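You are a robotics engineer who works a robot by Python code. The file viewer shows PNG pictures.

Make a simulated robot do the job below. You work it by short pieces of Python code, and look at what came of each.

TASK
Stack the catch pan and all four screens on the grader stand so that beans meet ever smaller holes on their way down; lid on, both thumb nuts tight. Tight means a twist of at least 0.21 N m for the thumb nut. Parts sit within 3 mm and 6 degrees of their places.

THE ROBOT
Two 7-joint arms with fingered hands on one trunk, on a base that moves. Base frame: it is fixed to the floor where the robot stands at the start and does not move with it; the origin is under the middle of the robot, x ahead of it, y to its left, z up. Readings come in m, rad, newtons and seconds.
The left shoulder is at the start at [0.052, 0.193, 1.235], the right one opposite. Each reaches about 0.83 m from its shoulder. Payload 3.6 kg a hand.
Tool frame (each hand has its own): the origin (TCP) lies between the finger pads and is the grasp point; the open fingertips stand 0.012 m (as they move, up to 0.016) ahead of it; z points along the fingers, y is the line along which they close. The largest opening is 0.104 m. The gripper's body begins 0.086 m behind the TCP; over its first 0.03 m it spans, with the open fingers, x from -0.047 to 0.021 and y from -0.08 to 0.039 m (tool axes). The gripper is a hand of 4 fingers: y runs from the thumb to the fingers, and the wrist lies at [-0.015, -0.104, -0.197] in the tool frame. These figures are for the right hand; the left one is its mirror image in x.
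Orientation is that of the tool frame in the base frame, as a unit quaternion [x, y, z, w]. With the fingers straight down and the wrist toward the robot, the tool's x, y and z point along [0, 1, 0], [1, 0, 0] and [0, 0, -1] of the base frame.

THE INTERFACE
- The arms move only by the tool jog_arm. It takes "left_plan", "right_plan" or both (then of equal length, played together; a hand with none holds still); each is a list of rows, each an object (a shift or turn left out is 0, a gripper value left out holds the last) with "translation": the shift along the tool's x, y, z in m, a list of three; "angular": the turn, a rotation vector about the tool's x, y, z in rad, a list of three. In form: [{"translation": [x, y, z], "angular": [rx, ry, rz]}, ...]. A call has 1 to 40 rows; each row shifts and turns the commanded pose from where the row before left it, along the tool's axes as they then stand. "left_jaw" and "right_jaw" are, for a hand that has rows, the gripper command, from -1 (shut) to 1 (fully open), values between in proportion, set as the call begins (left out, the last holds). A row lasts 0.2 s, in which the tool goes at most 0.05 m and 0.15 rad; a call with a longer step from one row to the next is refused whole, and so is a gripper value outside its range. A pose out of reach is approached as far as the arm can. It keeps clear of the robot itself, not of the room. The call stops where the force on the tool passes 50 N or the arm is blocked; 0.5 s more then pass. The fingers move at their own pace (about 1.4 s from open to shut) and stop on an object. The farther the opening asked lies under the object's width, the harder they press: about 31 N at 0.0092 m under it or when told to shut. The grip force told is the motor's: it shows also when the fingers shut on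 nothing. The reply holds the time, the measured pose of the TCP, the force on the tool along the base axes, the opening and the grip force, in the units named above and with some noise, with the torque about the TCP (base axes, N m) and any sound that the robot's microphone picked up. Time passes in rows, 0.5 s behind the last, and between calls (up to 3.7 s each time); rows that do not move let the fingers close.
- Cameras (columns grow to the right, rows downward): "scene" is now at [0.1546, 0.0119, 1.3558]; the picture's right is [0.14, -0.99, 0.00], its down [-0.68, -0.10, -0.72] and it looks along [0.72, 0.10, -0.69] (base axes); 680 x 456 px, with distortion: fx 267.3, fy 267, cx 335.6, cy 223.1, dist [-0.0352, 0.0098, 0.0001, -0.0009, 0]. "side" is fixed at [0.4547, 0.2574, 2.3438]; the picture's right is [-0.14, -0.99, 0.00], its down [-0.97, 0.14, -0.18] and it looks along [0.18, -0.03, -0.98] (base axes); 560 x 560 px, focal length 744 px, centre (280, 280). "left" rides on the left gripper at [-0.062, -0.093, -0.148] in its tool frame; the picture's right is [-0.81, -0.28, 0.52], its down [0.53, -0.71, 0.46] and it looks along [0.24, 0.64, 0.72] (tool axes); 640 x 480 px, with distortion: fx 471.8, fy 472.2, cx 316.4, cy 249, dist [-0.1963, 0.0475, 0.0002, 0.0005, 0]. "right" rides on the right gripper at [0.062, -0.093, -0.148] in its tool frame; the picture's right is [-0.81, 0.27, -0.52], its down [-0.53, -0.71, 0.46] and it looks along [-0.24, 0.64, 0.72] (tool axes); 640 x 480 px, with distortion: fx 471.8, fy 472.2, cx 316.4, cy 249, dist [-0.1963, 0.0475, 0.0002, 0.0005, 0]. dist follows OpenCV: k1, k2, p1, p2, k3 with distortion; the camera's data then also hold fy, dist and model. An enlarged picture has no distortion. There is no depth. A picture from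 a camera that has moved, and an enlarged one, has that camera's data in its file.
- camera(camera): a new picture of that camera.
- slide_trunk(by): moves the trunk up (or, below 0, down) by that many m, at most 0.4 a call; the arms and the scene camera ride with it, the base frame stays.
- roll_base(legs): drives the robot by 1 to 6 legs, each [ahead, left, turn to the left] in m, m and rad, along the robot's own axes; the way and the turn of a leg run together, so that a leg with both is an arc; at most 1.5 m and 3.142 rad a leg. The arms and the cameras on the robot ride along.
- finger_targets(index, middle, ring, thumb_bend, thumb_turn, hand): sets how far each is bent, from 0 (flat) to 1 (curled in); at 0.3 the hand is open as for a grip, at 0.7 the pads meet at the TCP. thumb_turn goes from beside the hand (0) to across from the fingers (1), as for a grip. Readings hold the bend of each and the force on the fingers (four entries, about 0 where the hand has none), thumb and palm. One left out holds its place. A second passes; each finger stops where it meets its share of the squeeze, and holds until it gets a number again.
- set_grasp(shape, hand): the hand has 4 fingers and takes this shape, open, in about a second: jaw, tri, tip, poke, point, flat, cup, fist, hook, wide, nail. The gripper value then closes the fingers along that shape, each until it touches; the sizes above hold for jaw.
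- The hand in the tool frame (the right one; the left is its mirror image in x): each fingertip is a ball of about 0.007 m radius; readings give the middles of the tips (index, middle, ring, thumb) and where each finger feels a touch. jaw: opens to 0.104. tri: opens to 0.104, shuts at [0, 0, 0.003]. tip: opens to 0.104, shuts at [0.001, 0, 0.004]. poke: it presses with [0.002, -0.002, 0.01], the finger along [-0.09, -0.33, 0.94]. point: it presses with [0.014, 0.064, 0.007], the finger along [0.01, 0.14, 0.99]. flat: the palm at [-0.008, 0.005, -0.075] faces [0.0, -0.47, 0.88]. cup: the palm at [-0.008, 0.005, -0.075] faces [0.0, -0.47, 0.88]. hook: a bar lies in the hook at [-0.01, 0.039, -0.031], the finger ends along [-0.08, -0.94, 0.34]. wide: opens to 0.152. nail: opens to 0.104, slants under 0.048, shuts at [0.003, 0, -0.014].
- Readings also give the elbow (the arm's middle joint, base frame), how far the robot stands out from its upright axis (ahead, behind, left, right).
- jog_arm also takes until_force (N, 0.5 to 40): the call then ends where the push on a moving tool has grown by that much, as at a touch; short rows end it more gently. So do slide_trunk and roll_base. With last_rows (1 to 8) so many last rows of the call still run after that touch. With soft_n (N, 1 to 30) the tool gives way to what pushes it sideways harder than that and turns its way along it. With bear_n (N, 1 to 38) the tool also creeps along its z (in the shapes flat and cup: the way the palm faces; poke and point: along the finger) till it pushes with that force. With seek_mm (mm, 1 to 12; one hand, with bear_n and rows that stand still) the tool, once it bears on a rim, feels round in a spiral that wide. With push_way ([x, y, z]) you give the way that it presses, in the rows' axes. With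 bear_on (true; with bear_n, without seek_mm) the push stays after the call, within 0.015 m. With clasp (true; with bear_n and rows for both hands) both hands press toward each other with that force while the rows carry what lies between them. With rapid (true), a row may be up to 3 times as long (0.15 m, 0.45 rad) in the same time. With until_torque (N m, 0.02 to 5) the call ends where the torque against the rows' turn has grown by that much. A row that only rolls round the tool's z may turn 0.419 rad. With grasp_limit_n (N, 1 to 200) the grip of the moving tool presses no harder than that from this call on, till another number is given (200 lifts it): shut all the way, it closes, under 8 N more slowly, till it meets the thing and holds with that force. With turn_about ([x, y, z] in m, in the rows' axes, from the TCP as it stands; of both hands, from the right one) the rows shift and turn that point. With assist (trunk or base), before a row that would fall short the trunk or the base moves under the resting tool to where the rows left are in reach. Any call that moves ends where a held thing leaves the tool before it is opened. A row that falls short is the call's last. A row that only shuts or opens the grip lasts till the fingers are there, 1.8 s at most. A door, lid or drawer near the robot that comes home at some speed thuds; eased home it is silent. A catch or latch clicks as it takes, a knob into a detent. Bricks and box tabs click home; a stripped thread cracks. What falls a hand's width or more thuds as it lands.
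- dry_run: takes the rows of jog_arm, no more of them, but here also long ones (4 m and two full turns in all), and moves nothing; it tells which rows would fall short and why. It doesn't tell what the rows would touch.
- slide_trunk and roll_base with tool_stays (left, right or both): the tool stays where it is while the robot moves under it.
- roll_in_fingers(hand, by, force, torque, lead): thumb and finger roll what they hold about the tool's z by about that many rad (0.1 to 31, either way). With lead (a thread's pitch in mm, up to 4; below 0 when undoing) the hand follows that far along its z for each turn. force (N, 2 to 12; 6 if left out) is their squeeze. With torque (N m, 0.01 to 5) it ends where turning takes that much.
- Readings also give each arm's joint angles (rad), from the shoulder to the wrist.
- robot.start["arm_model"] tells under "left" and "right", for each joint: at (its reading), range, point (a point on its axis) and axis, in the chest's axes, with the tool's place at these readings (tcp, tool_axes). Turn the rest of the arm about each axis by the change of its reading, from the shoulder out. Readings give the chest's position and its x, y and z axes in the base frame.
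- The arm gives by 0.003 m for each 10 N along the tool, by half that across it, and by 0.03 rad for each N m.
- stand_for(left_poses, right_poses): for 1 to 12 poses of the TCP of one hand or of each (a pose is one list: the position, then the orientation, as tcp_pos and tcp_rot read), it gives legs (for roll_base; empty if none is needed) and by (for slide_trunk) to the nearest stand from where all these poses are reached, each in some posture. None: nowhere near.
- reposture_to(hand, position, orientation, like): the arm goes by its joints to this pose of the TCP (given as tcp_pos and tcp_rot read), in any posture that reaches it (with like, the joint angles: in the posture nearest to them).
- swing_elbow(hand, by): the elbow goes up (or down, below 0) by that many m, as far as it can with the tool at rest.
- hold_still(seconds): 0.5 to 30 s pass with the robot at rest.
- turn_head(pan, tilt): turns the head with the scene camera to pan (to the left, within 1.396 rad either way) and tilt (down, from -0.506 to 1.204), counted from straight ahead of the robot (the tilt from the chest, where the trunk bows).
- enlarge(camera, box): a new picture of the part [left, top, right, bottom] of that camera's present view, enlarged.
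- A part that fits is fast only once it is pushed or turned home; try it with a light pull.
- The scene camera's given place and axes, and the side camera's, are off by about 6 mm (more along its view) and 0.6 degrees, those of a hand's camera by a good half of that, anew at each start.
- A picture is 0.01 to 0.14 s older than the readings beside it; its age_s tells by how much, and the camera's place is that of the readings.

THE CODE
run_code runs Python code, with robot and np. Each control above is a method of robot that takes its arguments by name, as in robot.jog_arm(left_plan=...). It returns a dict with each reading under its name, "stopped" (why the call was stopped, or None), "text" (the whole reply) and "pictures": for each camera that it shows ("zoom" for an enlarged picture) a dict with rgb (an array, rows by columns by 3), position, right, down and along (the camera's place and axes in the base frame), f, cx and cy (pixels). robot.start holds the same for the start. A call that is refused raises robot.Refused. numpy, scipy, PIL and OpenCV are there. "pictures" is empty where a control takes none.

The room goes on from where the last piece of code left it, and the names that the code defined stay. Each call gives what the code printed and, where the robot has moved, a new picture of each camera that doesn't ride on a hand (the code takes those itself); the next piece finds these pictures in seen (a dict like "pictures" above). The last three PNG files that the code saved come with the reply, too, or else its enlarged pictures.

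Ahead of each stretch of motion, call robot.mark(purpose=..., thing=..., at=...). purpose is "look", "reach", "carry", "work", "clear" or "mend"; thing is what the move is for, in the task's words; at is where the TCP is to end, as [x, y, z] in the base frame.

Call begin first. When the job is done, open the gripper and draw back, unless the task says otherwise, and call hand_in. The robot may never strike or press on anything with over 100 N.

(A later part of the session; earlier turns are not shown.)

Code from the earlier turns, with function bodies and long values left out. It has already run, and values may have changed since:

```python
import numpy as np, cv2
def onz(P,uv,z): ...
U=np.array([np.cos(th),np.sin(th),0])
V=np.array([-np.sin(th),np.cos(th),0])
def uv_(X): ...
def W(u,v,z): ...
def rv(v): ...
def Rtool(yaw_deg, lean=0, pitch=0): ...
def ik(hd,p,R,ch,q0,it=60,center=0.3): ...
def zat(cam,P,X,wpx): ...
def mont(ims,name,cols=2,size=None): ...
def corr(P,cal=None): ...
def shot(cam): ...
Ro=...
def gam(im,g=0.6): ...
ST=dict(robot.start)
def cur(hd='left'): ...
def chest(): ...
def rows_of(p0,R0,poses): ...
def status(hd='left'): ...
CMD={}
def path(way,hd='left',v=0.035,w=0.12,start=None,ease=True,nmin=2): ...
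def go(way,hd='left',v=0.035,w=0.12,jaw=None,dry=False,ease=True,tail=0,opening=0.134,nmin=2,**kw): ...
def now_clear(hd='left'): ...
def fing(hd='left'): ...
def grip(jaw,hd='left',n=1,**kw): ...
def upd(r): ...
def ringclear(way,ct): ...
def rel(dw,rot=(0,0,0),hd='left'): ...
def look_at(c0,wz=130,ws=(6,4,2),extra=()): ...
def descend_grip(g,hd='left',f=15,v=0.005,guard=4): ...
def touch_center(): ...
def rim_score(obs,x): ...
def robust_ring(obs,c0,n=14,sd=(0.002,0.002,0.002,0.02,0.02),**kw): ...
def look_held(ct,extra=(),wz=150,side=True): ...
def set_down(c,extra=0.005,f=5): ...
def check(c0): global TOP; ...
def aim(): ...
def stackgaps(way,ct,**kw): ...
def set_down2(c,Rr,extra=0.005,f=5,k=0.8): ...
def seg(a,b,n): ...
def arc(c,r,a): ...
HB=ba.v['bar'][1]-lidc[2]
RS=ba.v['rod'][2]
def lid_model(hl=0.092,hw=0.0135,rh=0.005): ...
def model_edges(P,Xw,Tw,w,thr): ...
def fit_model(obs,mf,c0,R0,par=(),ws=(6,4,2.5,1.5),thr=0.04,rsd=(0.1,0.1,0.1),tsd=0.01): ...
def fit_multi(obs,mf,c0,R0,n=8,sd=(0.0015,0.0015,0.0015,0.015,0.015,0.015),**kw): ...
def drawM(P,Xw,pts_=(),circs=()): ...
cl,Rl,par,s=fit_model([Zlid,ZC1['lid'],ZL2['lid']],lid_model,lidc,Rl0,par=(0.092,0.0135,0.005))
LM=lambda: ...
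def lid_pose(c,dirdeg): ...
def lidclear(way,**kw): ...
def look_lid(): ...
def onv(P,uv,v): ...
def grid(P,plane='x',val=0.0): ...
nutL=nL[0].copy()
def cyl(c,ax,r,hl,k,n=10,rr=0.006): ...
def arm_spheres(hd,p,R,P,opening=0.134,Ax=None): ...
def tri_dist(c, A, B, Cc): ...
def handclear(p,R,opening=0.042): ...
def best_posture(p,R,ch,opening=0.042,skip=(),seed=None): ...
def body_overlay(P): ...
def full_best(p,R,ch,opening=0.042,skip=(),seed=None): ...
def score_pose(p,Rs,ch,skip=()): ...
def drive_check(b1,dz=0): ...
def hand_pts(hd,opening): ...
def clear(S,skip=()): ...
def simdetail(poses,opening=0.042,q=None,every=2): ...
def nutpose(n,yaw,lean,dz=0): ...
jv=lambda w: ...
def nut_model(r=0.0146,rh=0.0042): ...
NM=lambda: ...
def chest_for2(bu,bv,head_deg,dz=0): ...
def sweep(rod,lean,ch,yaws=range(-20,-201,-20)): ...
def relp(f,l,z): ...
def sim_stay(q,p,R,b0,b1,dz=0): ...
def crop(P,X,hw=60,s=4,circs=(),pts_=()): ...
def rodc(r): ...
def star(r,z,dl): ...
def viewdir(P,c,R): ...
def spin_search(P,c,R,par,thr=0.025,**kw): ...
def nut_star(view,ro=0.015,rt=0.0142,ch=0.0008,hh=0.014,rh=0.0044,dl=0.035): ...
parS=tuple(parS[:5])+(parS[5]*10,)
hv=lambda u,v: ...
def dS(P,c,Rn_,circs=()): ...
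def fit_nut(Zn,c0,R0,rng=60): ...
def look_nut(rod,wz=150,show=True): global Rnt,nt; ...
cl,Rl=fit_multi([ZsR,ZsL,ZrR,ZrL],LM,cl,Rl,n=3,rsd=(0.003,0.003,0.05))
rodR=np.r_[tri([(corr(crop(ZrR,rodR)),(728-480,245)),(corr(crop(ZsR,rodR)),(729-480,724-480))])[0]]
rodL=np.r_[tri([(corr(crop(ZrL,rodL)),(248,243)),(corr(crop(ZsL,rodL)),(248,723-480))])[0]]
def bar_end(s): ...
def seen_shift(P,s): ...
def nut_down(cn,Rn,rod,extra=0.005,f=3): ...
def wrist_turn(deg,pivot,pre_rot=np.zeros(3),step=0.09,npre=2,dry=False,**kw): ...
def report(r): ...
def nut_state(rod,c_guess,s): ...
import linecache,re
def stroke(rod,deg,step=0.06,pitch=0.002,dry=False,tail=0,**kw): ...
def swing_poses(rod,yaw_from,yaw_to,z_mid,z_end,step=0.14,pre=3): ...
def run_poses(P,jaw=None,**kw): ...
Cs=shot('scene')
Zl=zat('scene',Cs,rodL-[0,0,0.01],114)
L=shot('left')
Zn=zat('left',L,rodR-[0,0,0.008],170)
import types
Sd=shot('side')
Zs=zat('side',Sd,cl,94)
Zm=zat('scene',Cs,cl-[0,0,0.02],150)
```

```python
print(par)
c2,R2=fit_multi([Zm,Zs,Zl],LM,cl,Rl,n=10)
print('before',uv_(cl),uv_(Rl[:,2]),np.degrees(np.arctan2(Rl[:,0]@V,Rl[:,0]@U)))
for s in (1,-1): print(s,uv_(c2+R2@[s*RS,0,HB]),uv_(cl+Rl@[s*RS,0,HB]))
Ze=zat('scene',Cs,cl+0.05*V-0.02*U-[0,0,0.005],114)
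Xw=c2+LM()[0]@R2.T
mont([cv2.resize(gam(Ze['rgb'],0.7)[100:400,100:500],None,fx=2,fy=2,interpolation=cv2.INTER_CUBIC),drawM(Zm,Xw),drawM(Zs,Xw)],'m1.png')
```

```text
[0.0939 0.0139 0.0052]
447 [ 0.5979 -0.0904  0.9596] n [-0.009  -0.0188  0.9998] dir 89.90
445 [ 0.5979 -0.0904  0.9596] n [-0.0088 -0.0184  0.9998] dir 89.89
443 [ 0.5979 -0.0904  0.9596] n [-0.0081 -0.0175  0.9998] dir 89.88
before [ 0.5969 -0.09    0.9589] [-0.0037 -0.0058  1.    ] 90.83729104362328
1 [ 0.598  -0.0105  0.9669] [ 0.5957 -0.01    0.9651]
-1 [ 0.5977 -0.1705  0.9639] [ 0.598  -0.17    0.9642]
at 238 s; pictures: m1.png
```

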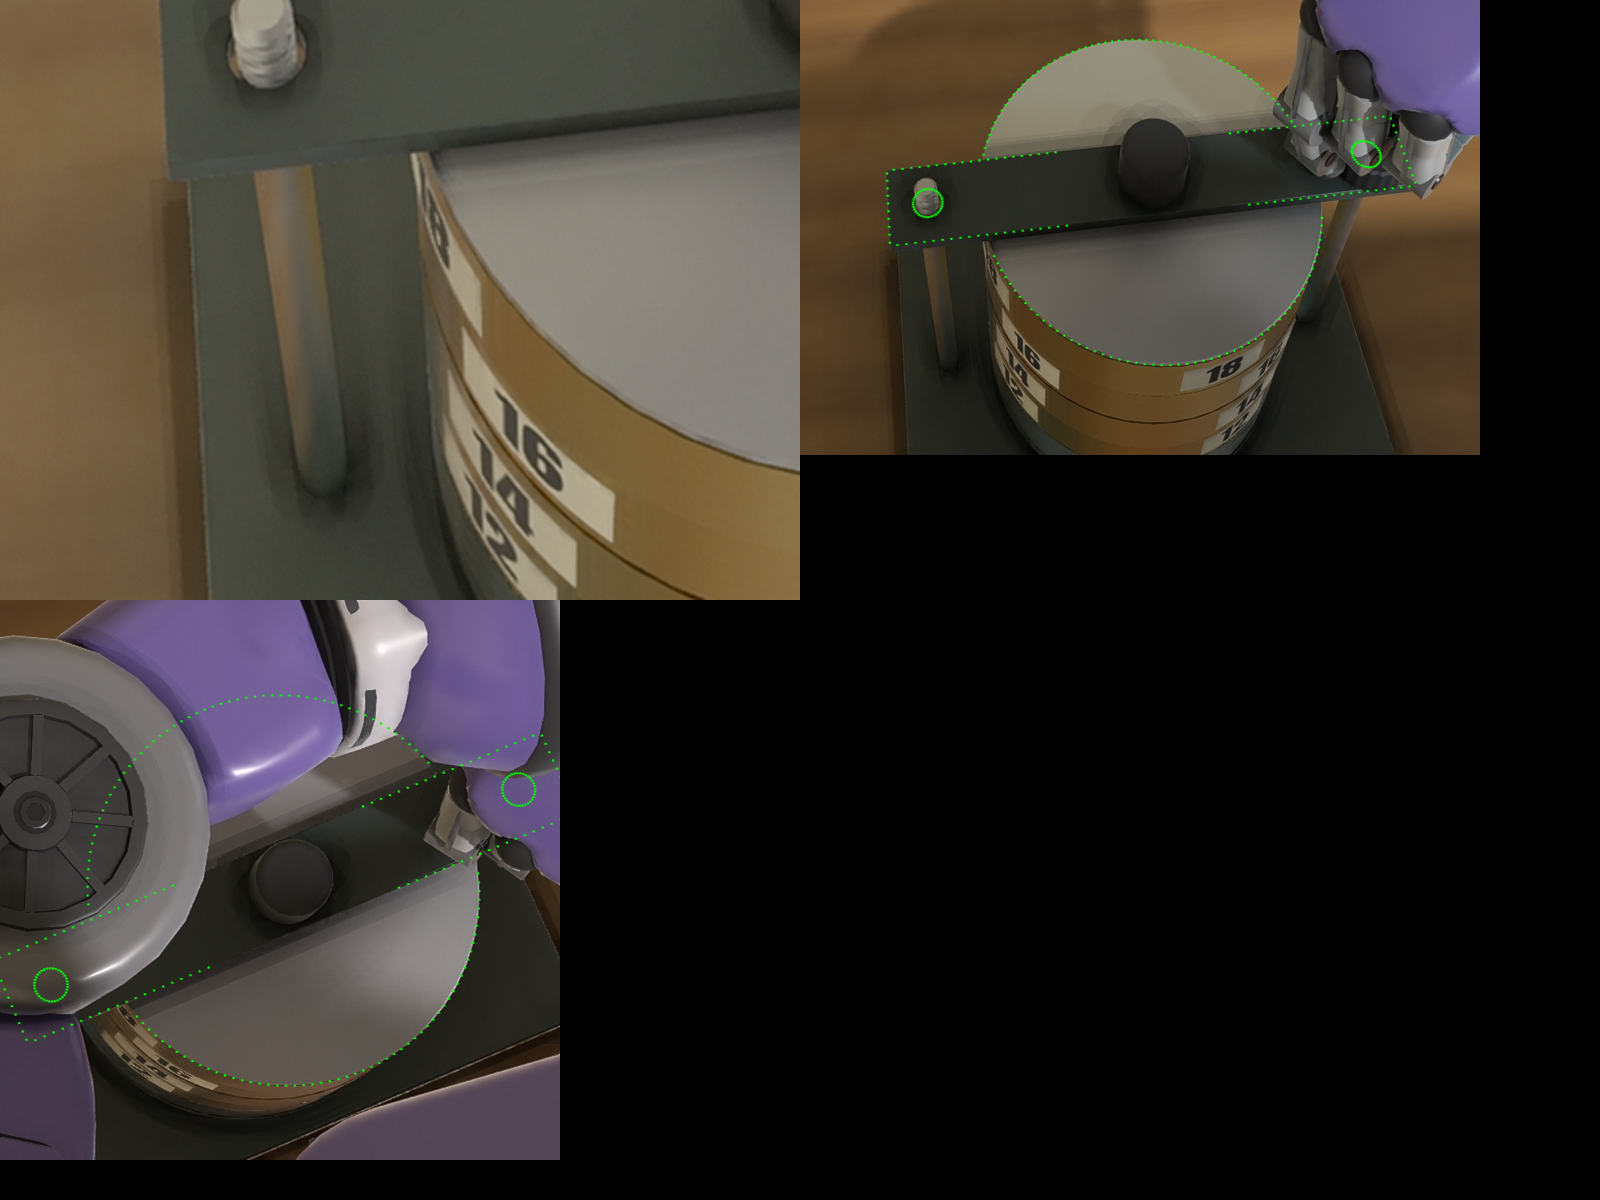

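```python
print(uv_(nutL))
Zq=zat('side',Sd,nutL,94); Zr=zat('scene',Cs,nutL,114)
mont([gam(Zq['rgb'],0.6),gam(Zr['rgb'],0.6)],'m1.png')
p,R=cur(); CMD['left']=None
def atl(u,v,z,yaw,lean=0): return (W(u,v,z),Rtool(yaw,lean))
way=[(p+[0,0,0.03],R),atl(0.61,-0.15,1.04,-215),atl(0.64,-0.09,1.05,-150),atl(0.69,0.0,1.05,-85),atl(0.78,0.13,1.02,-15),atl(0.87,0.25,0.96,40,-3),atl(0.935,0.325,0.89,66,-5)]
poses,rows=path(way,v=0.035,w=0.14); print(len(rows)); q=simdetail(poses,opening=0.044,every=3)
poses2,_=path([atl(0.955,0.348,0.85,66,-5),atl(0.9621,0.3551,0.8135,66,-5)],v=0.01,start=poses[-1]); simdetail(poses2,opening=0.044,q=q,every=2)
```

```text
[0.9621 0.3551 0.8157]
42
[ 0.602 -0.167  0.991] e0.000 m0.01 [ 1.91 -0.19 -1.72  1.2   1.92 -2.   -2.57] elb [0.62 0.02 1.23] {'rodR': (17, 'thumb'), 'stack': (14, 'fingers'), 'knob': (27, 'fingers')}
[ 0.606 -0.159  1.033] e0.000 m0.03 [ 1.96 -0.1  -1.65  1.21  2.08 -1.97 -2.31] elb [0.64 0.04 1.25] {}
[ 0.614 -0.141  1.043] e0.000 m0.18 [ 1.96  0.06 -1.61  1.3   2.19 -1.83 -1.98] elb [0.65 0.09 1.25] {}
[ 0.625 -0.12   1.048] e0.000 m0.38 [ 1.97  0.26 -1.6   1.45  2.24 -1.62 -1.67] elb [0.67 0.15 1.25] {}
[ 0.637 -0.096  1.05 ] e0.000 m0.61 [ 1.98  0.46 -1.6   1.63  2.24 -1.39 -1.36] elb [0.66 0.21 1.25] {}
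[ 0.652 -0.068  1.05 ] e0.000 m0.70 [ 2.01  0.67 -1.64  1.8   2.17 -1.16 -1.04] elb [0.65 0.28 1.26] {}
[ 0.67  -0.035  1.05 ] e0.000 m0.54 [ 2.07  0.87 -1.72  1.97  2.02 -0.96 -0.67] elb [0.62 0.33 1.27] {'wallL': (21, 'upper')}
[0.691 0.002 1.05 ] e0.000 m0.41 [ 2.16  1.03 -1.82  2.11  1.77 -0.83 -0.21] elb [0.59 0.38 1.27] {'wallL': (-21, 'upper')}
[0.718 0.043 1.045] e0.000 m0.32 [ 2.22  1.16 -1.89  2.19  1.45 -0.83  0.3 ] elb [0.57 0.41 1.27] {'wallL': (-50, 'upper')}
[0.75  0.088 1.033] e0.000 m0.30 [ 2.21  1.23 -1.92  2.22  1.16 -0.93  0.76] elb [0.55 0.42 1.27] {'wallL': (-65, 'upper')}
[0.784 0.135 1.018] e0.000 m0.34 [ 2.17  1.24 -1.93  2.17  0.97 -1.08  1.15] elb [0.55 0.42 1.26] {'wallL': (-68, 'upper')}
[0.82  0.185 0.998] e0.000 m0.46 [ 2.12  1.22 -1.94  2.05  0.87 -1.21  1.48] elb [0.55 0.42 1.25] {'wallL': (-63, 'upper')}
[0.861 0.239 0.967] e0.000 m0.61 [ 2.04  1.14 -1.95  1.82  0.87 -1.29  1.76] elb [0.57 0.4  1.25] {'wallL': (-46, 'upper')}
[0.913 0.3   0.916] e0.000 m0.61 [ 1.9   0.99 -1.95  1.4   0.93 -1.25  1.95] elb [0.6  0.37 1.22] {'wallL': (-11, 'upper')}
[0.935 0.325 0.89 ] e0.000 m0.63 [ 1.82  0.89 -1.94  1.14  0.99 -1.2   1.96] elb [0.62 0.34 1.21] {'wallL': (13, 'upper')}
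[0.937 0.327 0.888] e0.000 m0.63 [ 1.82  0.88 -1.94  1.12  1.   -1.19  1.96] elb [0.62 0.34 1.2 ] {'wallL': (15, 'upper')}
[0.945 0.336 0.875] e0.000 m0.63 [ 1.78  0.85 -1.94  1.03  1.02 -1.13  1.92] elb [0.62 0.33 1.19] {'wall': (26, 'fingers'), 'wallL': (23, 'upper')}
[0.952 0.345 0.859] e0.000 m0.63 [ 1.74  0.81 -1.93  0.91  1.04 -1.08  1.88] elb [0.63 0.32 1.18] {'wall': (19, 'fingers'), 'wallL': (22, 'palm')}
[0.957 0.35  0.843] e0.000 m0.64 [ 1.69  0.76 -1.92  0.8   1.06 -1.02  1.84] elb [0.63 0.31 1.17] {'wall': (14, 'fingers'), 'wallL': (16, 'palm')}
[0.961 0.354 0.824] e0.000 m0.63 [ 1.63  0.7  -1.91  0.66  1.1  -0.96  1.79] elb [0.63 0.29 1.15] {'wall': (10, 'fingers'), 'wallL': (13, 'palm')}
[0.962 0.355 0.814] e0.000 m0.54 [ 1.59  0.66 -1.9   0.58  1.12 -0.93  1.75] elb [0.63 0.28 1.14] {'wall': (9, 'fingers'), 'wallL': (11, 'palm')}
at 238 s; pictures: m1.png
```

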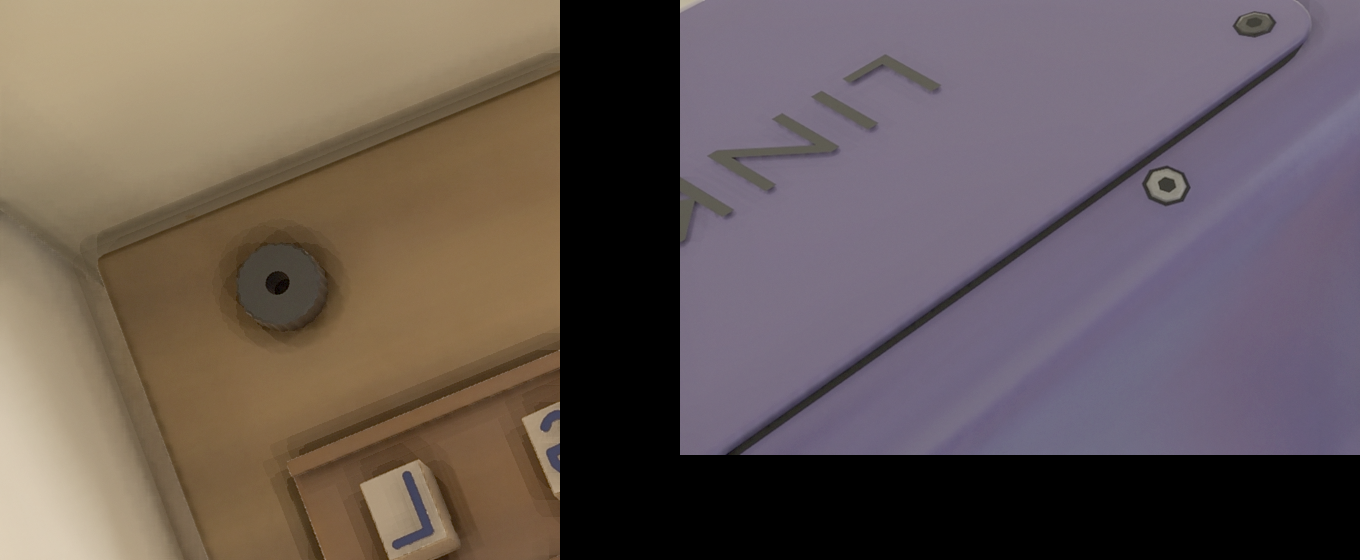

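```python
def minclr(poses,opening=0.044,q=None):
    q=np.array(ST['left_joint angles']) if q is None else q; ch=chest(); o={}; em=0; mm=9
    for p_,R_ in poses:
        q,e,mg,P=ik('left',p_,R_,ch,q,it=12,center=0); em=max(em,e); mm=min(mm,mg)
        for k,v in clear(arm_spheres('left',p_,R_,P,opening)).items():
            if k not in o or v[0]<o[k][0]: o[k]=v
    return q,round(em,4),{k:(int(v[0]*1000),v[1]) for k,v in o.items() if v[0]<0.06},uv_(P[3]).round(2)
cands={
'a':[(p+[0,0,0.03],R),atl(0.61,-0.16,1.03,-215),atl(0.65,-0.15,1.04,-150),atl(0.73,-0.13,1.03,-85),atl(0.83,-0.06,1.0,-10),atl(0.89,0.07,0.96,40,-2),atl(0.915,0.21,0.92,62,-4),atl(0.935,0.325,0.885,66,-5)],
'b':[(p+[0,0,0.03],R),atl(0.61,-0.16,1.03,-215),atl(0.66,-0.12,1.03,-150),atl(0.75,-0.07,1.01,-85),atl(0.85,0.03,0.97,-10),atl(0.90,0.15,0.93,40,-2),atl(0.92,0.25,0.90,60,-4),atl(0.935,0.325,0.88,66,-5)],
'c':[(p+[0,0,0.03],R),atl(0.61,-0.16,1.03,-215),atl(0.67,-0.13,1.03,-160),atl(0.77,-0.10,1.0,-100),atl(0.87,-0.02,0.95,-25),atl(0.91,0.10,0.91,35,-2),atl(0.925,0.23,0.89,60,-4),atl(0.94,0.325,0.875,66,-5)]}
for k,way in cands.items():
    poses,rows=path(way,v=0.035,w=0.14); o=minclr(poses[4:]); print(k,len(rows),o[0].round(2),o[1:])
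    poses2,_=path([atl(0.955,0.348,0.85,66,-5),atl(0.9621,0.3551,0.8135,66,-5)],v=0.01,start=poses[-1]); o2=minclr(poses2,q=o[0]); print('   ',o2[0].round(2),o2[1:])
```

```text
a 47 [ 1.89  0.86 -2.09  1.13  1.07 -1.14  2.  ] (np.float64(0.0), {'rodR': (45, 'fingers'), 'stack': (52, 'fingers'), 'knob': (49, 'fingers'), 'wall': (36, 'fingers'), 'wallL': (20, 'upper')}, array([0.62, 0.33, 1.22]))
    [ 1.63  0.65 -2.03  0.58  1.22 -0.9   1.77] (np.float64(0.0), {'wall': (9, 'fingers'), 'wallL': (11, 'palm')}, array([0.64, 0.28, 1.15]))
b 44 [ 1.78  0.88 -1.89  1.12  0.97 -1.2   1.96] (np.float64(0.0), {'rodR': (45, 'fingers'), 'stack': (53, 'fingers'), 'knob': (48, 'fingers'), 'wall': (36, 'fingers'), 'wallL': (15, 'upper')}, array([0.62, 0.34, 1.2 ]))
    [ 1.58  0.66 -1.85  0.58  1.09 -0.94  1.74] (np.float64(0.0), {'wall': (9, 'fingers'), 'wallL': (11, 'palm')}, array([0.63, 0.28, 1.14]))
c 45 [ 1.8   0.85 -1.97  1.07  1.02 -1.15  1.96] (np.float64(0.0), {'rodR': (45, 'fingers'), 'stack': (53, 'fingers'), 'knob': (49, 'fingers'), 'wall': (31, 'fingers'), 'wallL': (24, 'upper')}, array([0.62, 0.33, 1.2 ]))
    [ 1.6   0.66 -1.92  0.58  1.14 -0.92  1.75] (np.float64(0.0), {'wall': (9, 'fingers'), 'wallL': (11, 'palm')}, array([0.63, 0.28, 1.14]))
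at 238 s; pictures: none, as the robot has not moved
```

```python
p,R=cur(); CMD['left']=None
wayA=[(p+[0,0,0.028],R),atl(0.61,-0.16,1.03,-218),atl(0.67,-0.13,1.03,-160),atl(0.77,-0.10,1.0,-100),atl(0.87,-0.02,0.95,-25),atl(0.905,0.06,0.92,15,-1)]
pre=[(p+[0,0,0.0005],R),(p+[0,0,0.002],R)]
posesA,_=path(wayA,v=0.035,w=0.143,start=pre[-1]); posesA=pre+posesA; rows=rows_of(p,R,posesA); print(len(rows))
o=minclr(posesA[5:]); print(o)
wayB=[atl(0.925,0.16,0.885,52,-3),atl(0.935,0.25,0.868,64,-5),atl(0.947,0.337,0.862,66,-5)]
posesB,_=path(wayB,v=0.03,w=0.13,start=posesA[-1]); print(len(posesB),minclr(posesB,q=o[0]))
print(robot.dry_run(left_plan=rows)['text'].split('\n')[0])
if len(rows)<=40:
    robot.mark(purpose='clear',thing='thumb nut',at=[float(k) for k in posesA[-1][0]])
    print([np.round(np.linalg.norm(r_['translation']),3) for r_ in rows[:8]])
```

```text
37
(array([ 1.9517,  0.6475, -1.9985,  1.4986,  0.901 , -1.1023,  1.6796]), np.float64(0.0), {'rodR': (44, 'fingers'), 'stack': (51, 'fingers'), 'knob': (48, 'fingers'), 'wall': (50, 'fingers')}, array([0.65, 0.27, 1.23]))
13 (array([ 1.7621,  0.8205, -1.9642,  0.9722,  1.0378, -1.0932,  1.919 ]), np.float64(0.0), {'wall': (24, 'fingers'), 'wallL': (29, 'palm')}, array([0.63, 0.32, 1.19]))
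every row is in reach
[np.float64(0.0), np.float64(0.002), np.float64(0.014), np.float64(0.017), np.float64(0.012), np.float64(0.008), np.float64(0.005), np.float64(0.006)]
at 238 s; pictures: scene, side
```

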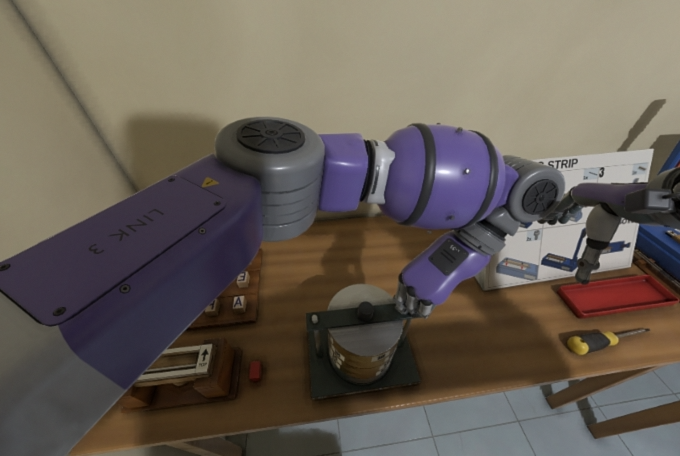

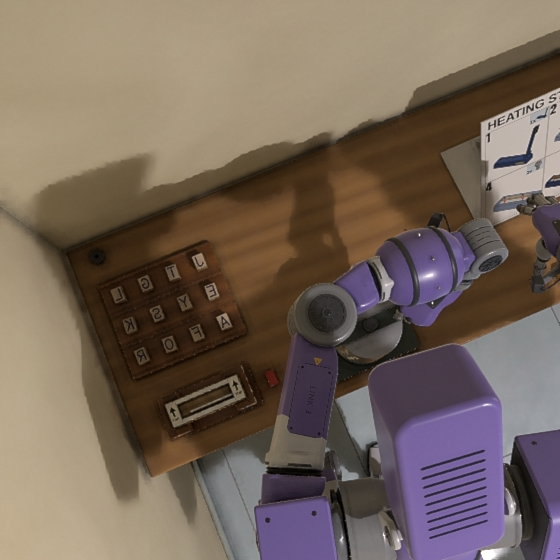

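```python
pre=[(p+[0,0,0.0003],R),(p+[0,0,0.0015],R),(p+[0,0,0.005],R)]
posesA,_=path(wayA,v=0.035,w=0.143,start=pre[-1]); posesA=pre+posesA
robot.mark(purpose='reach',thing='thumb nut',at=[float(k) for k in np.r_[nutL[:2],0.8135]])
r=run_poses(posesA,jv(0.044))
print('miss',uv_(cur()[0]-posesA[-1][0])*1000)
posesB,_=path(wayB,v=0.03,w=0.13,start=cur()); print(len(posesB),minclr(posesB))
Cs=shot('scene'); Sd=shot('side'); Zs=zat('side',Sd,cl,94); Zm=zat('scene',Cs,cl-[0,0,0.02],150); Zl=zat('scene',Cs,rodL-[0,0,0.01],114)
c2,R2=fit_multi([Zm,Zs,Zl],LM,c2,R2,n=10)
for s in (1,-1): print(s,uv_(c2+R2@[s*RS,0,HB]),uv_(cl+Rl@[s*RS,0,HB]))
L=shot('left'); Xw=c2+LM()[0]@R2.T
mont([drawM(Zm,Xw,circs=rodc(rodL)[:1]+rodc(rodR)[:1]),drawM(Zs,Xw,circs=rodc(rodL)[:1]+rodc(rodR)[:1]),L['rgb']],'m1.png')
```

```text
t 248.1 uvz [0.9066 0.0552 0.9211] yaw 14.74 zaxis [ 0.0056 -0.0198 -0.9998] F [-0.6, 0.3, -0.3] M [0.0, 0.01, -0.04] w 0.0442 gf 0.1 stop None
  q [1.986, 0.62, -2.054, 1.485, 0.93, -1.07, 1.7] elbow [0.6535 0.2661 1.2388] chest [ 0.2858 -0.0049  1.2474] trunk [-0.467, 0.069]
{'left_bend': [0.52, 0.93, 0.95, 0.54, 1.0], 'left_finger forces': [0.0, 0.0, 0.0, 0.0, 0.0, 0.0], 'left_fingertips': [[0.0002, 0.0286, 0.0045], [0.0092, -0.0035, -0.0483], [0.0249, -0.0068, -0.0543], [0.0003, -0.0301, 0.0032]]}
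  > left joints allow a turn about the tool's z of: [0.698, -1.396]
miss [ 1.5884 -4.7601  1.1   ]
14 (array([ 1.7878,  0.8067, -2.0292,  0.9597,  1.0797, -1.0675,  1.9252]), np.float64(0.0), {'wall': (24, 'fingers'), 'wallL': (29, 'palm')}, array([0.63, 0.32, 1.19]))
572 [ 0.5979 -0.0903  0.9628] n [-0.0098 -0.067   0.9977] dir 89.81
570 [ 0.5979 -0.0903  0.9629] n [-0.0094 -0.0673  0.9977] dir 89.84
570 [ 0.5979 -0.0903  0.9629] n [-0.0096 -0.0671  0.9977] dir 89.83
1 [ 0.5981 -0.0108  0.974 ] [ 0.5957 -0.01    0.9651]
-1 [ 0.5976 -0.1705  0.9633] [ 0.598  -0.17    0.9642]
at 248 s; pictures: scene, side, m1.png
```

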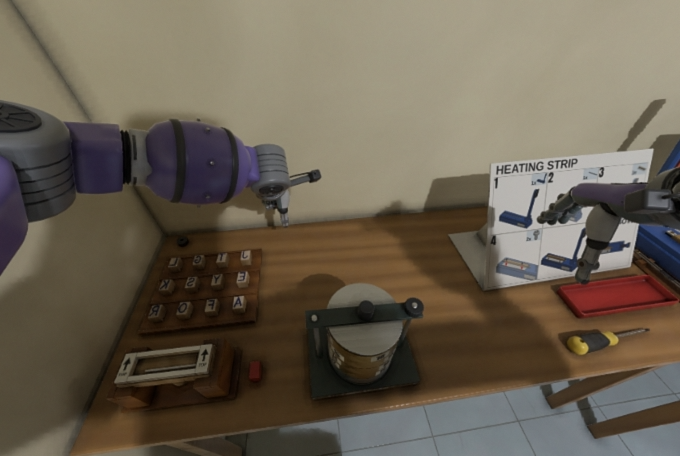

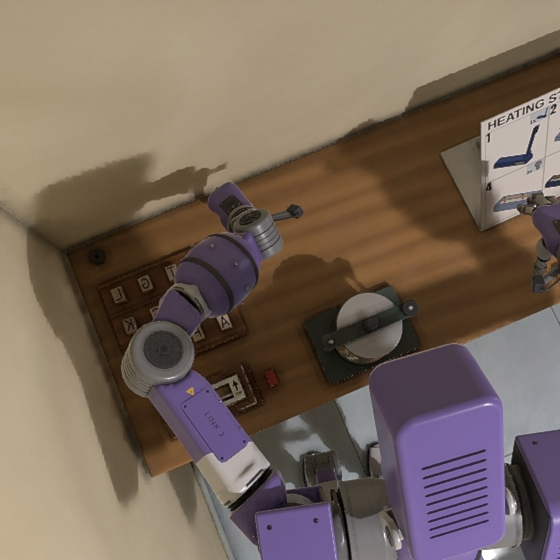

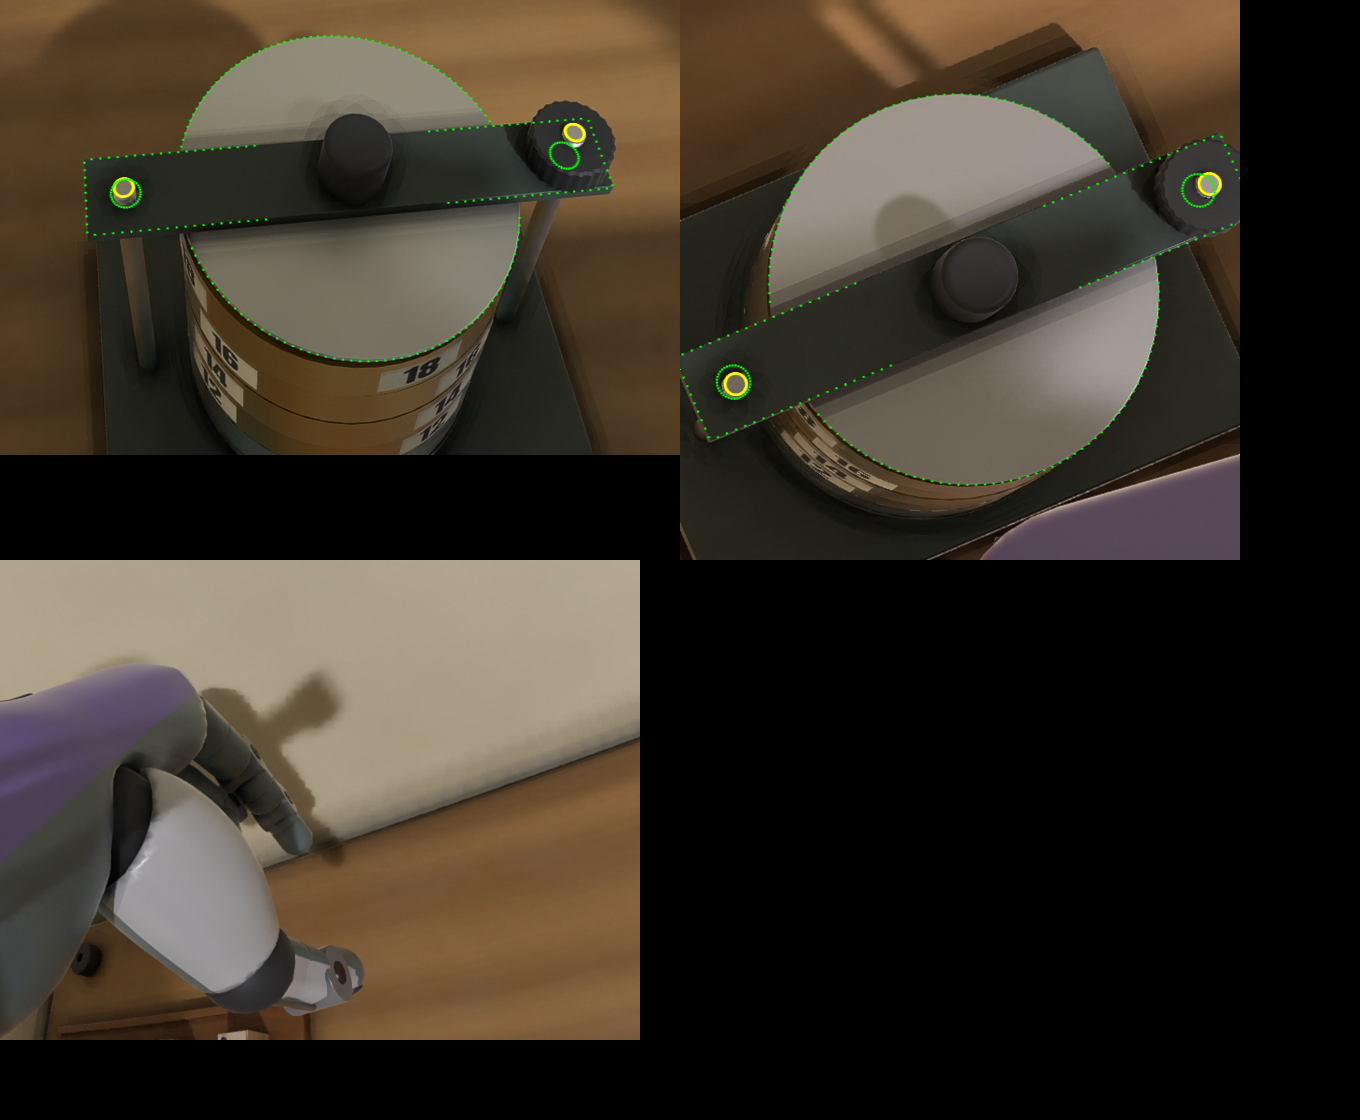

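```python
Zc=zat('scene',Cs,rodR,114); Zs2=zat('side',Sd,rodR,94); Ze=zat('scene',Cs,cl+0.03*V-0.03*U-[0,0,0.03],114)
def nutfit2(obs,rod,zs=(0.977,0.978,0.979)):
    res=[]
    for z0 in zs:
        for sp in (0,3.75,7.5,11.25):
            c0=np.r_[rod[:2],z0]; R1=rv([0,0,np.radians(sp)]); vw=viewdir(obs[0],c0,R1)
            res.append(fit_model(obs,lambda:nut_star(vw,*parS),c0,R1,thr=0.02,ws=(8,5,3,2),tsd=0.004,rsd=(0.03,0.03,0.05)))
    o=max(res,key=lambda o:o[3]); c,Rn=o[0],o[1]; Q=corr(obs[0]); d=c-Q['position']; t=((rod-Q['position'])[:2]@d[:2])/(d[:2]@d[:2])
    print('nut top',uv_(c),'n',uv_(Rn[:,2]),'score',o[3],'z on axis %.4f'%(Q['position']+t*d)[2],'spin %.1f'%(np.degrees(np.arctan2(Rn[1,0],Rn[0,0]))%15)); return c,Rn
c,Rn=nutfit2([Zc],rodR); c,Rn=nutfit2([Zc,Zs2],rodR); print(Ro)
mont([cv2.resize(dS(Zc,c,Rn,rodc(rodR)[:1])[120:330,200:480],None,fx=2.3,fy=2.3,interpolation=cv2.INTER_CUBIC),gam(Ze['rgb'],0.6)],'m1.png')
```

```text
nut top [ 0.596  -0.1702  0.98  ] n [-0.0056  0.0012  1.    ] score 355 z on axis 0.9783 spin 5.9
nut top [ 0.5968 -0.1708  0.9784] n [-0.0018  0.0092  1.    ] score 643 z on axis 0.9783 spin 5.3
0.06152698107141547
at 248 s; pictures: m1.png
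```

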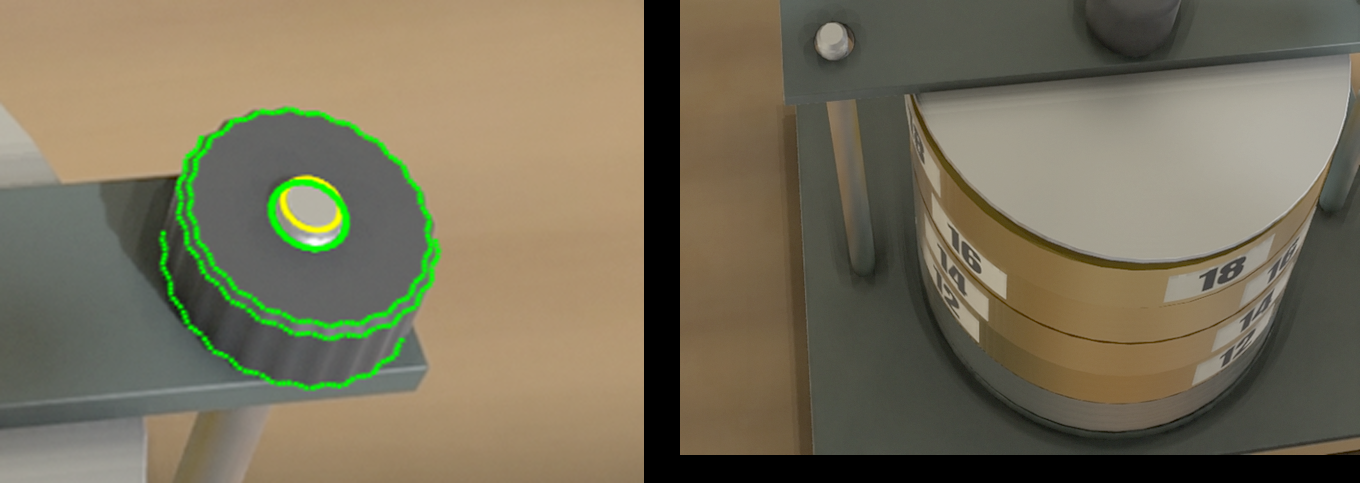

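```python
CMD['left']=None
r=go(wayB,v=0.03,w=0.13)
now_clear()
L=shot('left'); Zn=zat('left',L,nutL,170); Cs=shot('scene'); Zc=zat('scene',Cs,nutL+[0,0,0.02],114); Sd=shot('side'); Zs=zat('side',Sd,nutL+[0,0,0.05],140)
mont([gam(L['rgb'],0.7),gam(Zn['rgb'],0.6),gam(Zc['rgb'],0.6),gam(Zs['rgb'],0.7)],'m1.png')
```

```text
rows 14 miss(uvz mm) [ 1.8 -2.1 -0.1] rot mrad [-3.6  4.4 -5.4]
t 251.2 uvz [0.9488 0.3349 0.8619] yaw 65.69 zaxis [ 0.075  -0.0395 -0.9964] F [0.9, 0.0, -0.2] M [0.0, 0.01, -0.01] w 0.0442 gf 0.1 stop None
  q [1.796, 0.799, -2.044, 0.955, 1.096, -1.063, 1.916] elbow [0.6285 0.3181 1.1957] chest [ 0.287  -0.0037  1.2474] trunk [-0.467, 0.069]
  > left joints allow a turn about the tool's z of: [1.047, -0.349]
{'rodL': (0.312, 'fore'), 'rodR': (0.434, 'upper'), 'stack': (0.328, 'fore'), 'knob': (0.361, 'upper'), 'wall': (0.022, 'fingers'), 'wallL': (0.032, 'palm'), 'card': (0.607, 'wrist'), 'prop': (0.696, 'wrist')}
at 251 s; pictures: scene, side, m1.png
```

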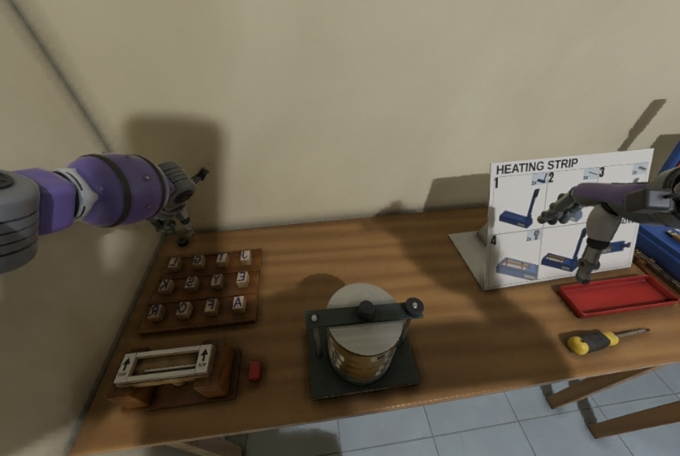

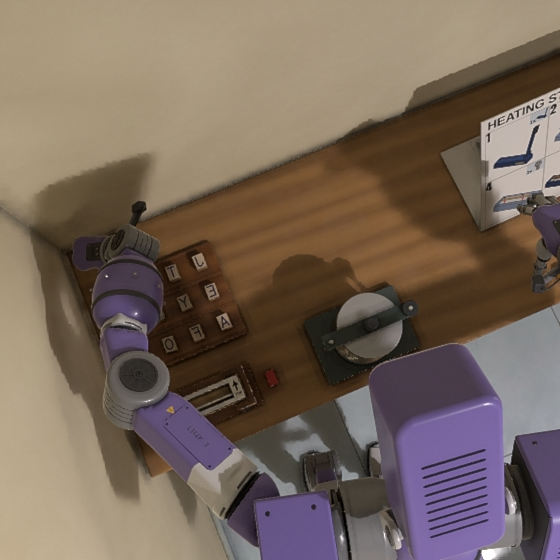

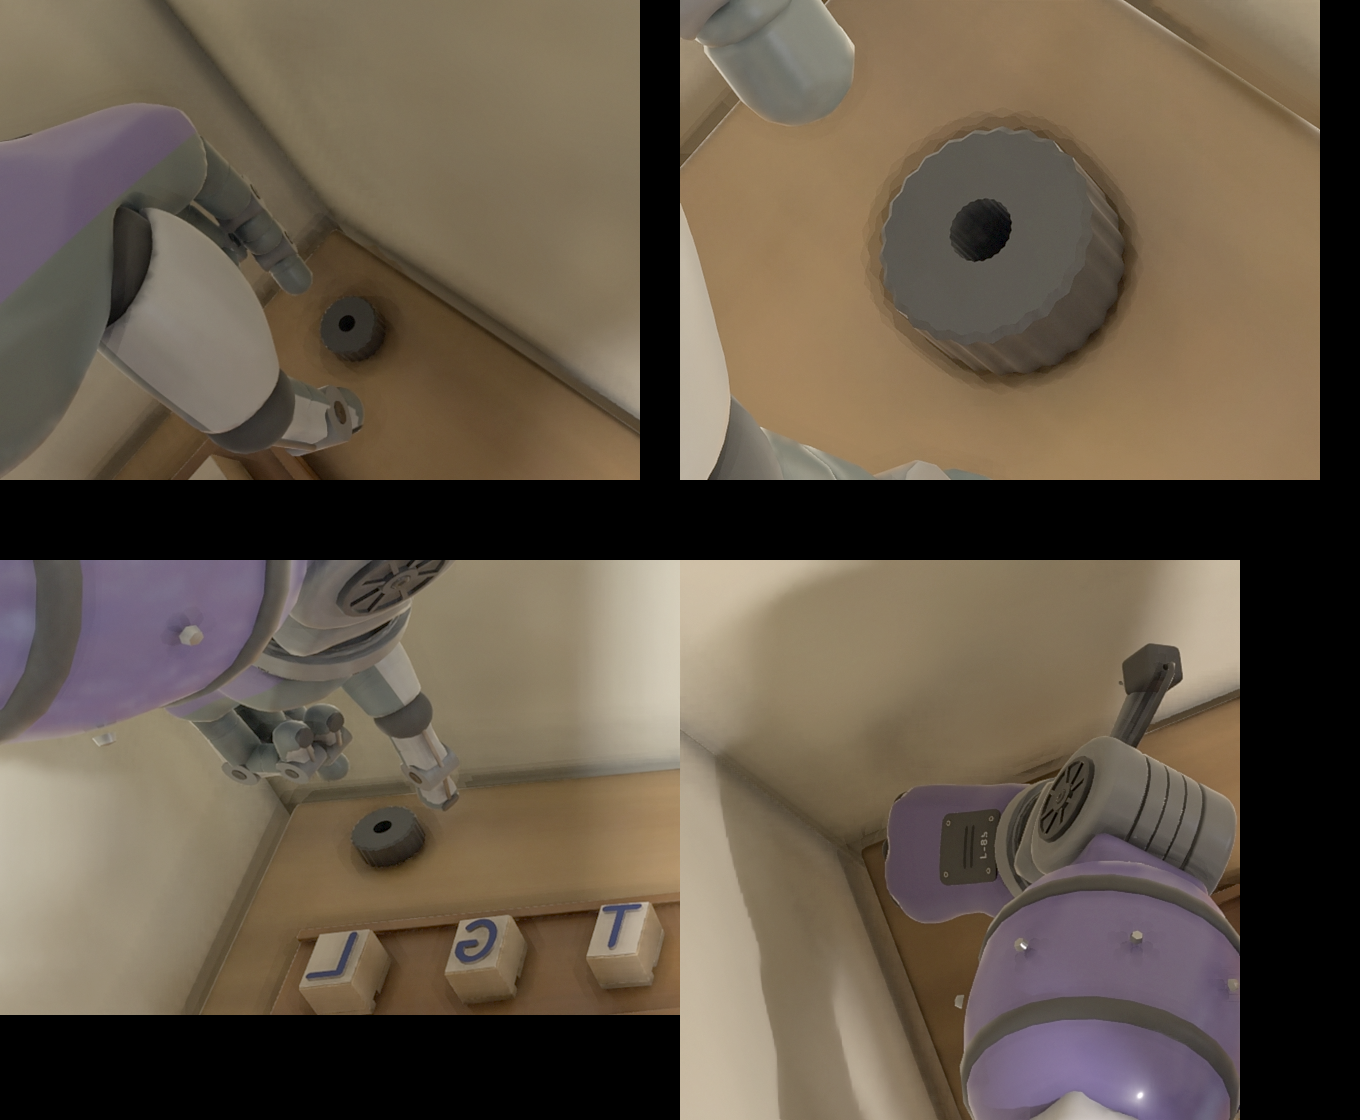

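```python
c,Rn,_,s=fit_nut(Zn,np.r_[nutL[:2],0.8153],np.eye(3)); print('hand',uv_(c),uv_(Rn[:,2]),s)
Q=corr(Zn); d=c-Q['position']; cz=Q['position']+d*(0.8153-Q['position'][2])/d[2]; print('on z',uv_(cz))
o=fit_model([Zn,Zc],lambda:nut_star(viewdir(Zn,c,Rn),*parS),c,Rn,thr=0.025,ws=(8,5,3,2),tsd=0.004,rsd=(0.005,0.005,0.05)); print('both',uv_(o[0]),o[3])
Ql=corr(L)
for px in ([340,228],[450,297],[600,399],[265,307],[180,402]): print(px,uv_(onz(Ql,px,0.8013)))
def line(u0,v0,u1,v1,z): return np.array([W(u0+(u1-u0)*t,v0+(v1-v0)*t,z) for t in np.linspace(0,1,60)])
Xw=np.vstack([line(1.002,0.2,1.002,0.421,0.8013),line(0.85,0.421,1.002,0.421,0.8013),np.array([W(1.002,0.421,z) for z in np.linspace(0.8,1.0,50)])])
P2=dict(L); P2['rgb']=gam(L['rgb'],0.6)
mont([drawM(P2,Xw),dS(Zn,c,Rn)],'m1.png')
for yaw,lean in ((66,-5),(66,-3),(68,-5),(64,-5),(66,0),(68,-2)): print(yaw,lean,handclear(np.r_[cz[:2],0.8135],Rtool(yaw,lean),0.044))
```

```text
hand [0.9617 0.356  0.8143] [-0.0035 -0.007   1.    ] 411
on z [0.9617 0.3554 0.8153]
both [0.9617 0.3554 0.8153] 782
[340, 228] [1.0015 0.4099 0.8013]
[450, 297] [1.0029 0.33   0.8013]
[600, 399] [1.0022 0.2508 0.8013]
[265, 307] [0.9393 0.4127 0.8013]
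[180, 402] [0.8659 0.4131 0.8013]
66 -5 {'wall': (9.9, 'fingers'), 'wallL': (11.6, 'palm')}
66 -3 {'wall': (8.4, 'fingers'), 'wallL': (12.5, 'palm')}
68 -5 {'wall': (10.9, 'fingers'), 'wallL': (12.5, 'palm')}
64 -5 {'wall': (8.9, 'fingers'), 'wallL': (10.8, 'palm')}
66 0 {'wall': (3.1, 'cam'), 'wallL': (14.0, 'palm')}
68 -2 {'wall': (4.1, 'cam'), 'wallL': (13.8, 'palm')}
at 251 s; pictures: m1.png
```

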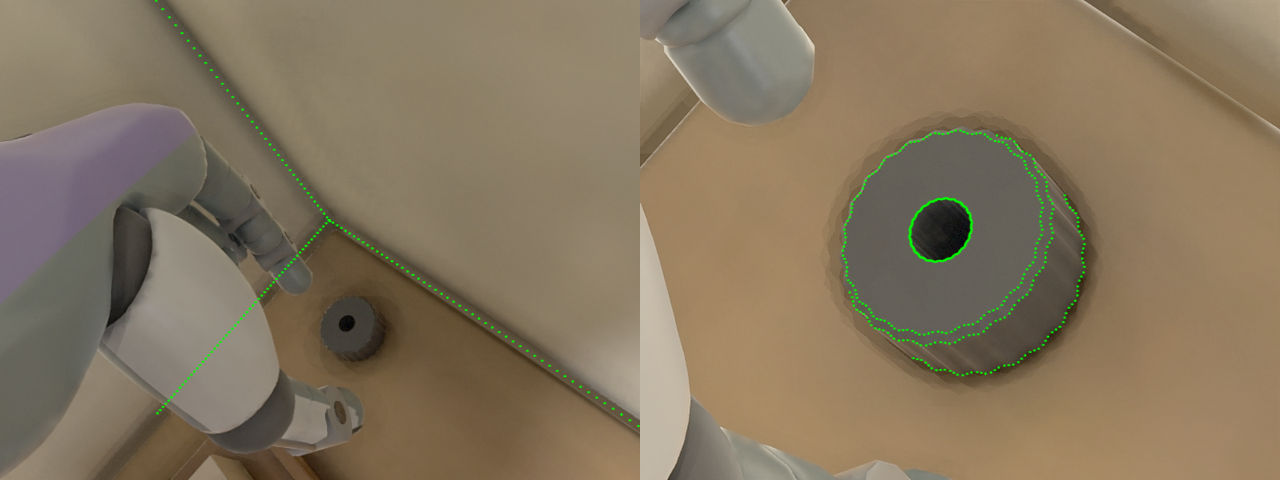

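```python
nutL=cz.copy(); CMD['left']=None
Rg=Rtool(66,-4.5); pg=np.r_[nutL[:2],0.8142]-0.0003*U
robot.mark(purpose='reach',thing='thumb nut',at=[float(k) for k in pg])
r=go([(pg+[0,0,0.022]-0.001*U-0.001*V,Rg),(pg,Rg)],v=0.005,w=0.05,ease=False,until_force=3); fing()
L=shot('left'); Zn=zat('left',L,nutL,170); c,Rn,_,s=fit_nut(Zn,nutL,np.eye(3)); p,R=cur(); print('nut',uv_(c),s,'in tool',R.T@(c-p))
Cs=shot('scene'); Zc=zat('scene',Cs,nutL+[0,0,0.02],114)
mont([dS(Zn,c,Rn),gam(Zc['rgb'],0.6)],'m1.png')
```

```text
rows 12 miss(uvz mm) [-1.7 -1.   0.3] rot mrad [ 1.9 -0.4  4.8]
t 254.1 uvz [0.9597 0.3544 0.8145] yaw 66.28 zaxis [ 0.0722 -0.0296 -0.9969] F [0.3, 0.7, 0.2] M [-0.02, 0.03, -0.04] w 0.0442 gf 0.1 stop None
  q [1.625, 0.663, -1.979, 0.604, 1.166, -0.929, 1.777] elbow [0.6334 0.2802 1.1476] chest [ 0.2869 -0.0037  1.2474] trunk [-0.467, 0.069]
  > left joints allow a turn about the tool's z of: [0.873, -0.175]
{'left_bend': [0.52, 0.93, 0.95, 0.54, 1.0], 'left_finger forces': [0.0, 0.0, 0.0, 0.0, 0.0, 0.1], 'left_fingertips': [[0.0002, 0.0286, 0.0045], [0.0092, -0.0035, -0.0483], [0.0249, -0.0068, -0.0543], [0.0003, -0.0301, 0.0032]]}
nut [0.9626 0.3557 0.814 ] 407 in tool [-0.0021  0.0024  0.0007]
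at 254 s; pictures: scene, side, m1.png
```

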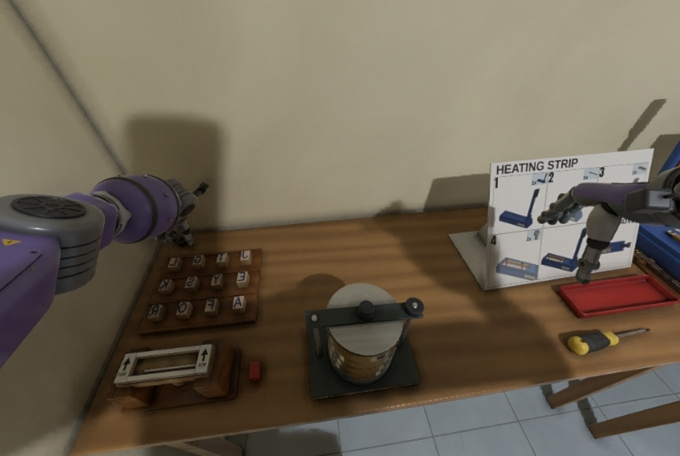

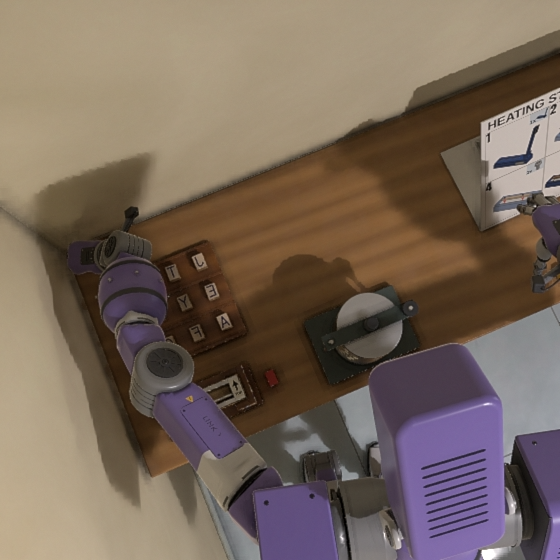

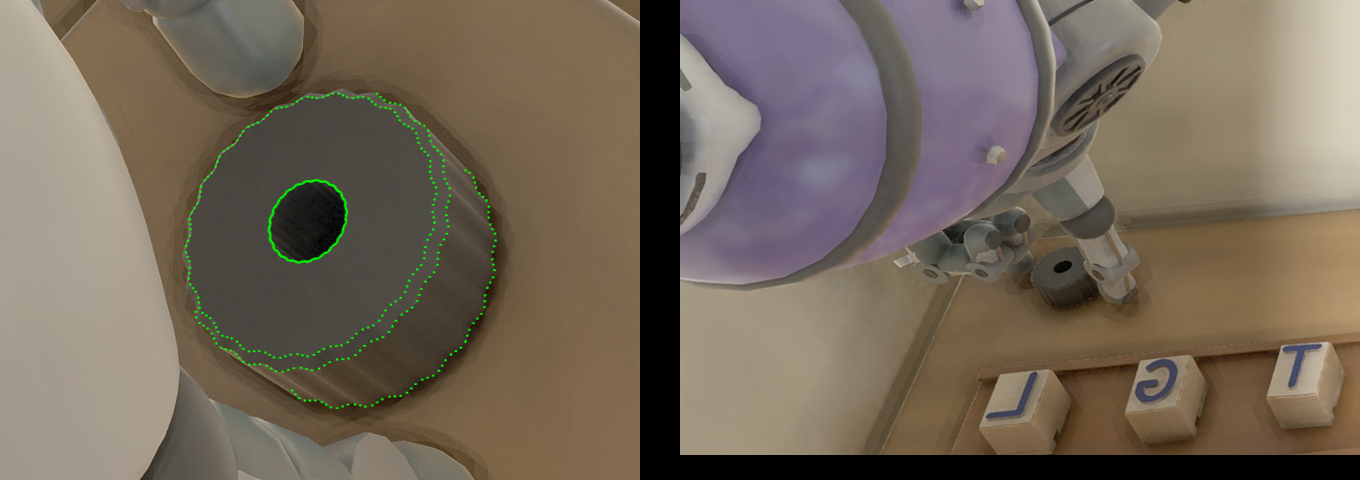

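```python
r=upd(robot.jog_arm(left_plan=[dict(translation=[-0.0017,0.001,0.0002])]+[dict(translation=[0,0,0])]*5,left_jaw=-1,grasp_limit_n=18)); CMD['left']=None; status(); fing()
L=shot('left'); Zn=zat('left',L,nutL,170); c,Rn,_,s=fit_nut(Zn,nutL,np.eye(3)); p,R=cur(); nt=R.T@(c-p); Rnt=R.T@Rn; print('nut',uv_(c),uv_(Rn[:,2]),s,'in tool',nt)
mont([dS(Zn,c,Rn),gam(L['rgb'],0.6)],'m1.png')
```

```text
t 255.8 uvz [0.9627 0.3561 0.8137] yaw 66.28 zaxis [ 0.0722 -0.0296 -0.9969] F [-1.2, -0.3, 1.1] M [-0.04, -0.01, 0.0] w 0.023 gf 17.6 stop None
  q [1.613, 0.644, -1.969, 0.555, 1.182, -0.922, 1.747] elbow [0.6358 0.2743 1.1446] chest [ 0.287  -0.0037  1.2474] trunk [-0.467, 0.069]
{'left_bend': [0.6, 0.97, 0.99, 0.61, 1.0], 'left_finger forces': [17.3, 0.1, 0.1, 0.0, 17.2, 0.0], 'left_fingertips': [[-0.0004, 0.0186, 0.0037], [0.0082, -0.0044, -0.053], [0.0247, -0.0062, -0.0615], [0.0006, -0.0185, 0.0031]], 'left_touch': [[0.0011, 0.0144, 0.0028], None, None, [-0.0007, -0.0141, 0.0027]]}
nut [0.9619 0.3563 0.8139] [0.0019 0.011  0.9999] 322 in tool [ 0.0008 -0.0001 -0.0003]
at 256 s; pictures: scene, side, m1.png
```

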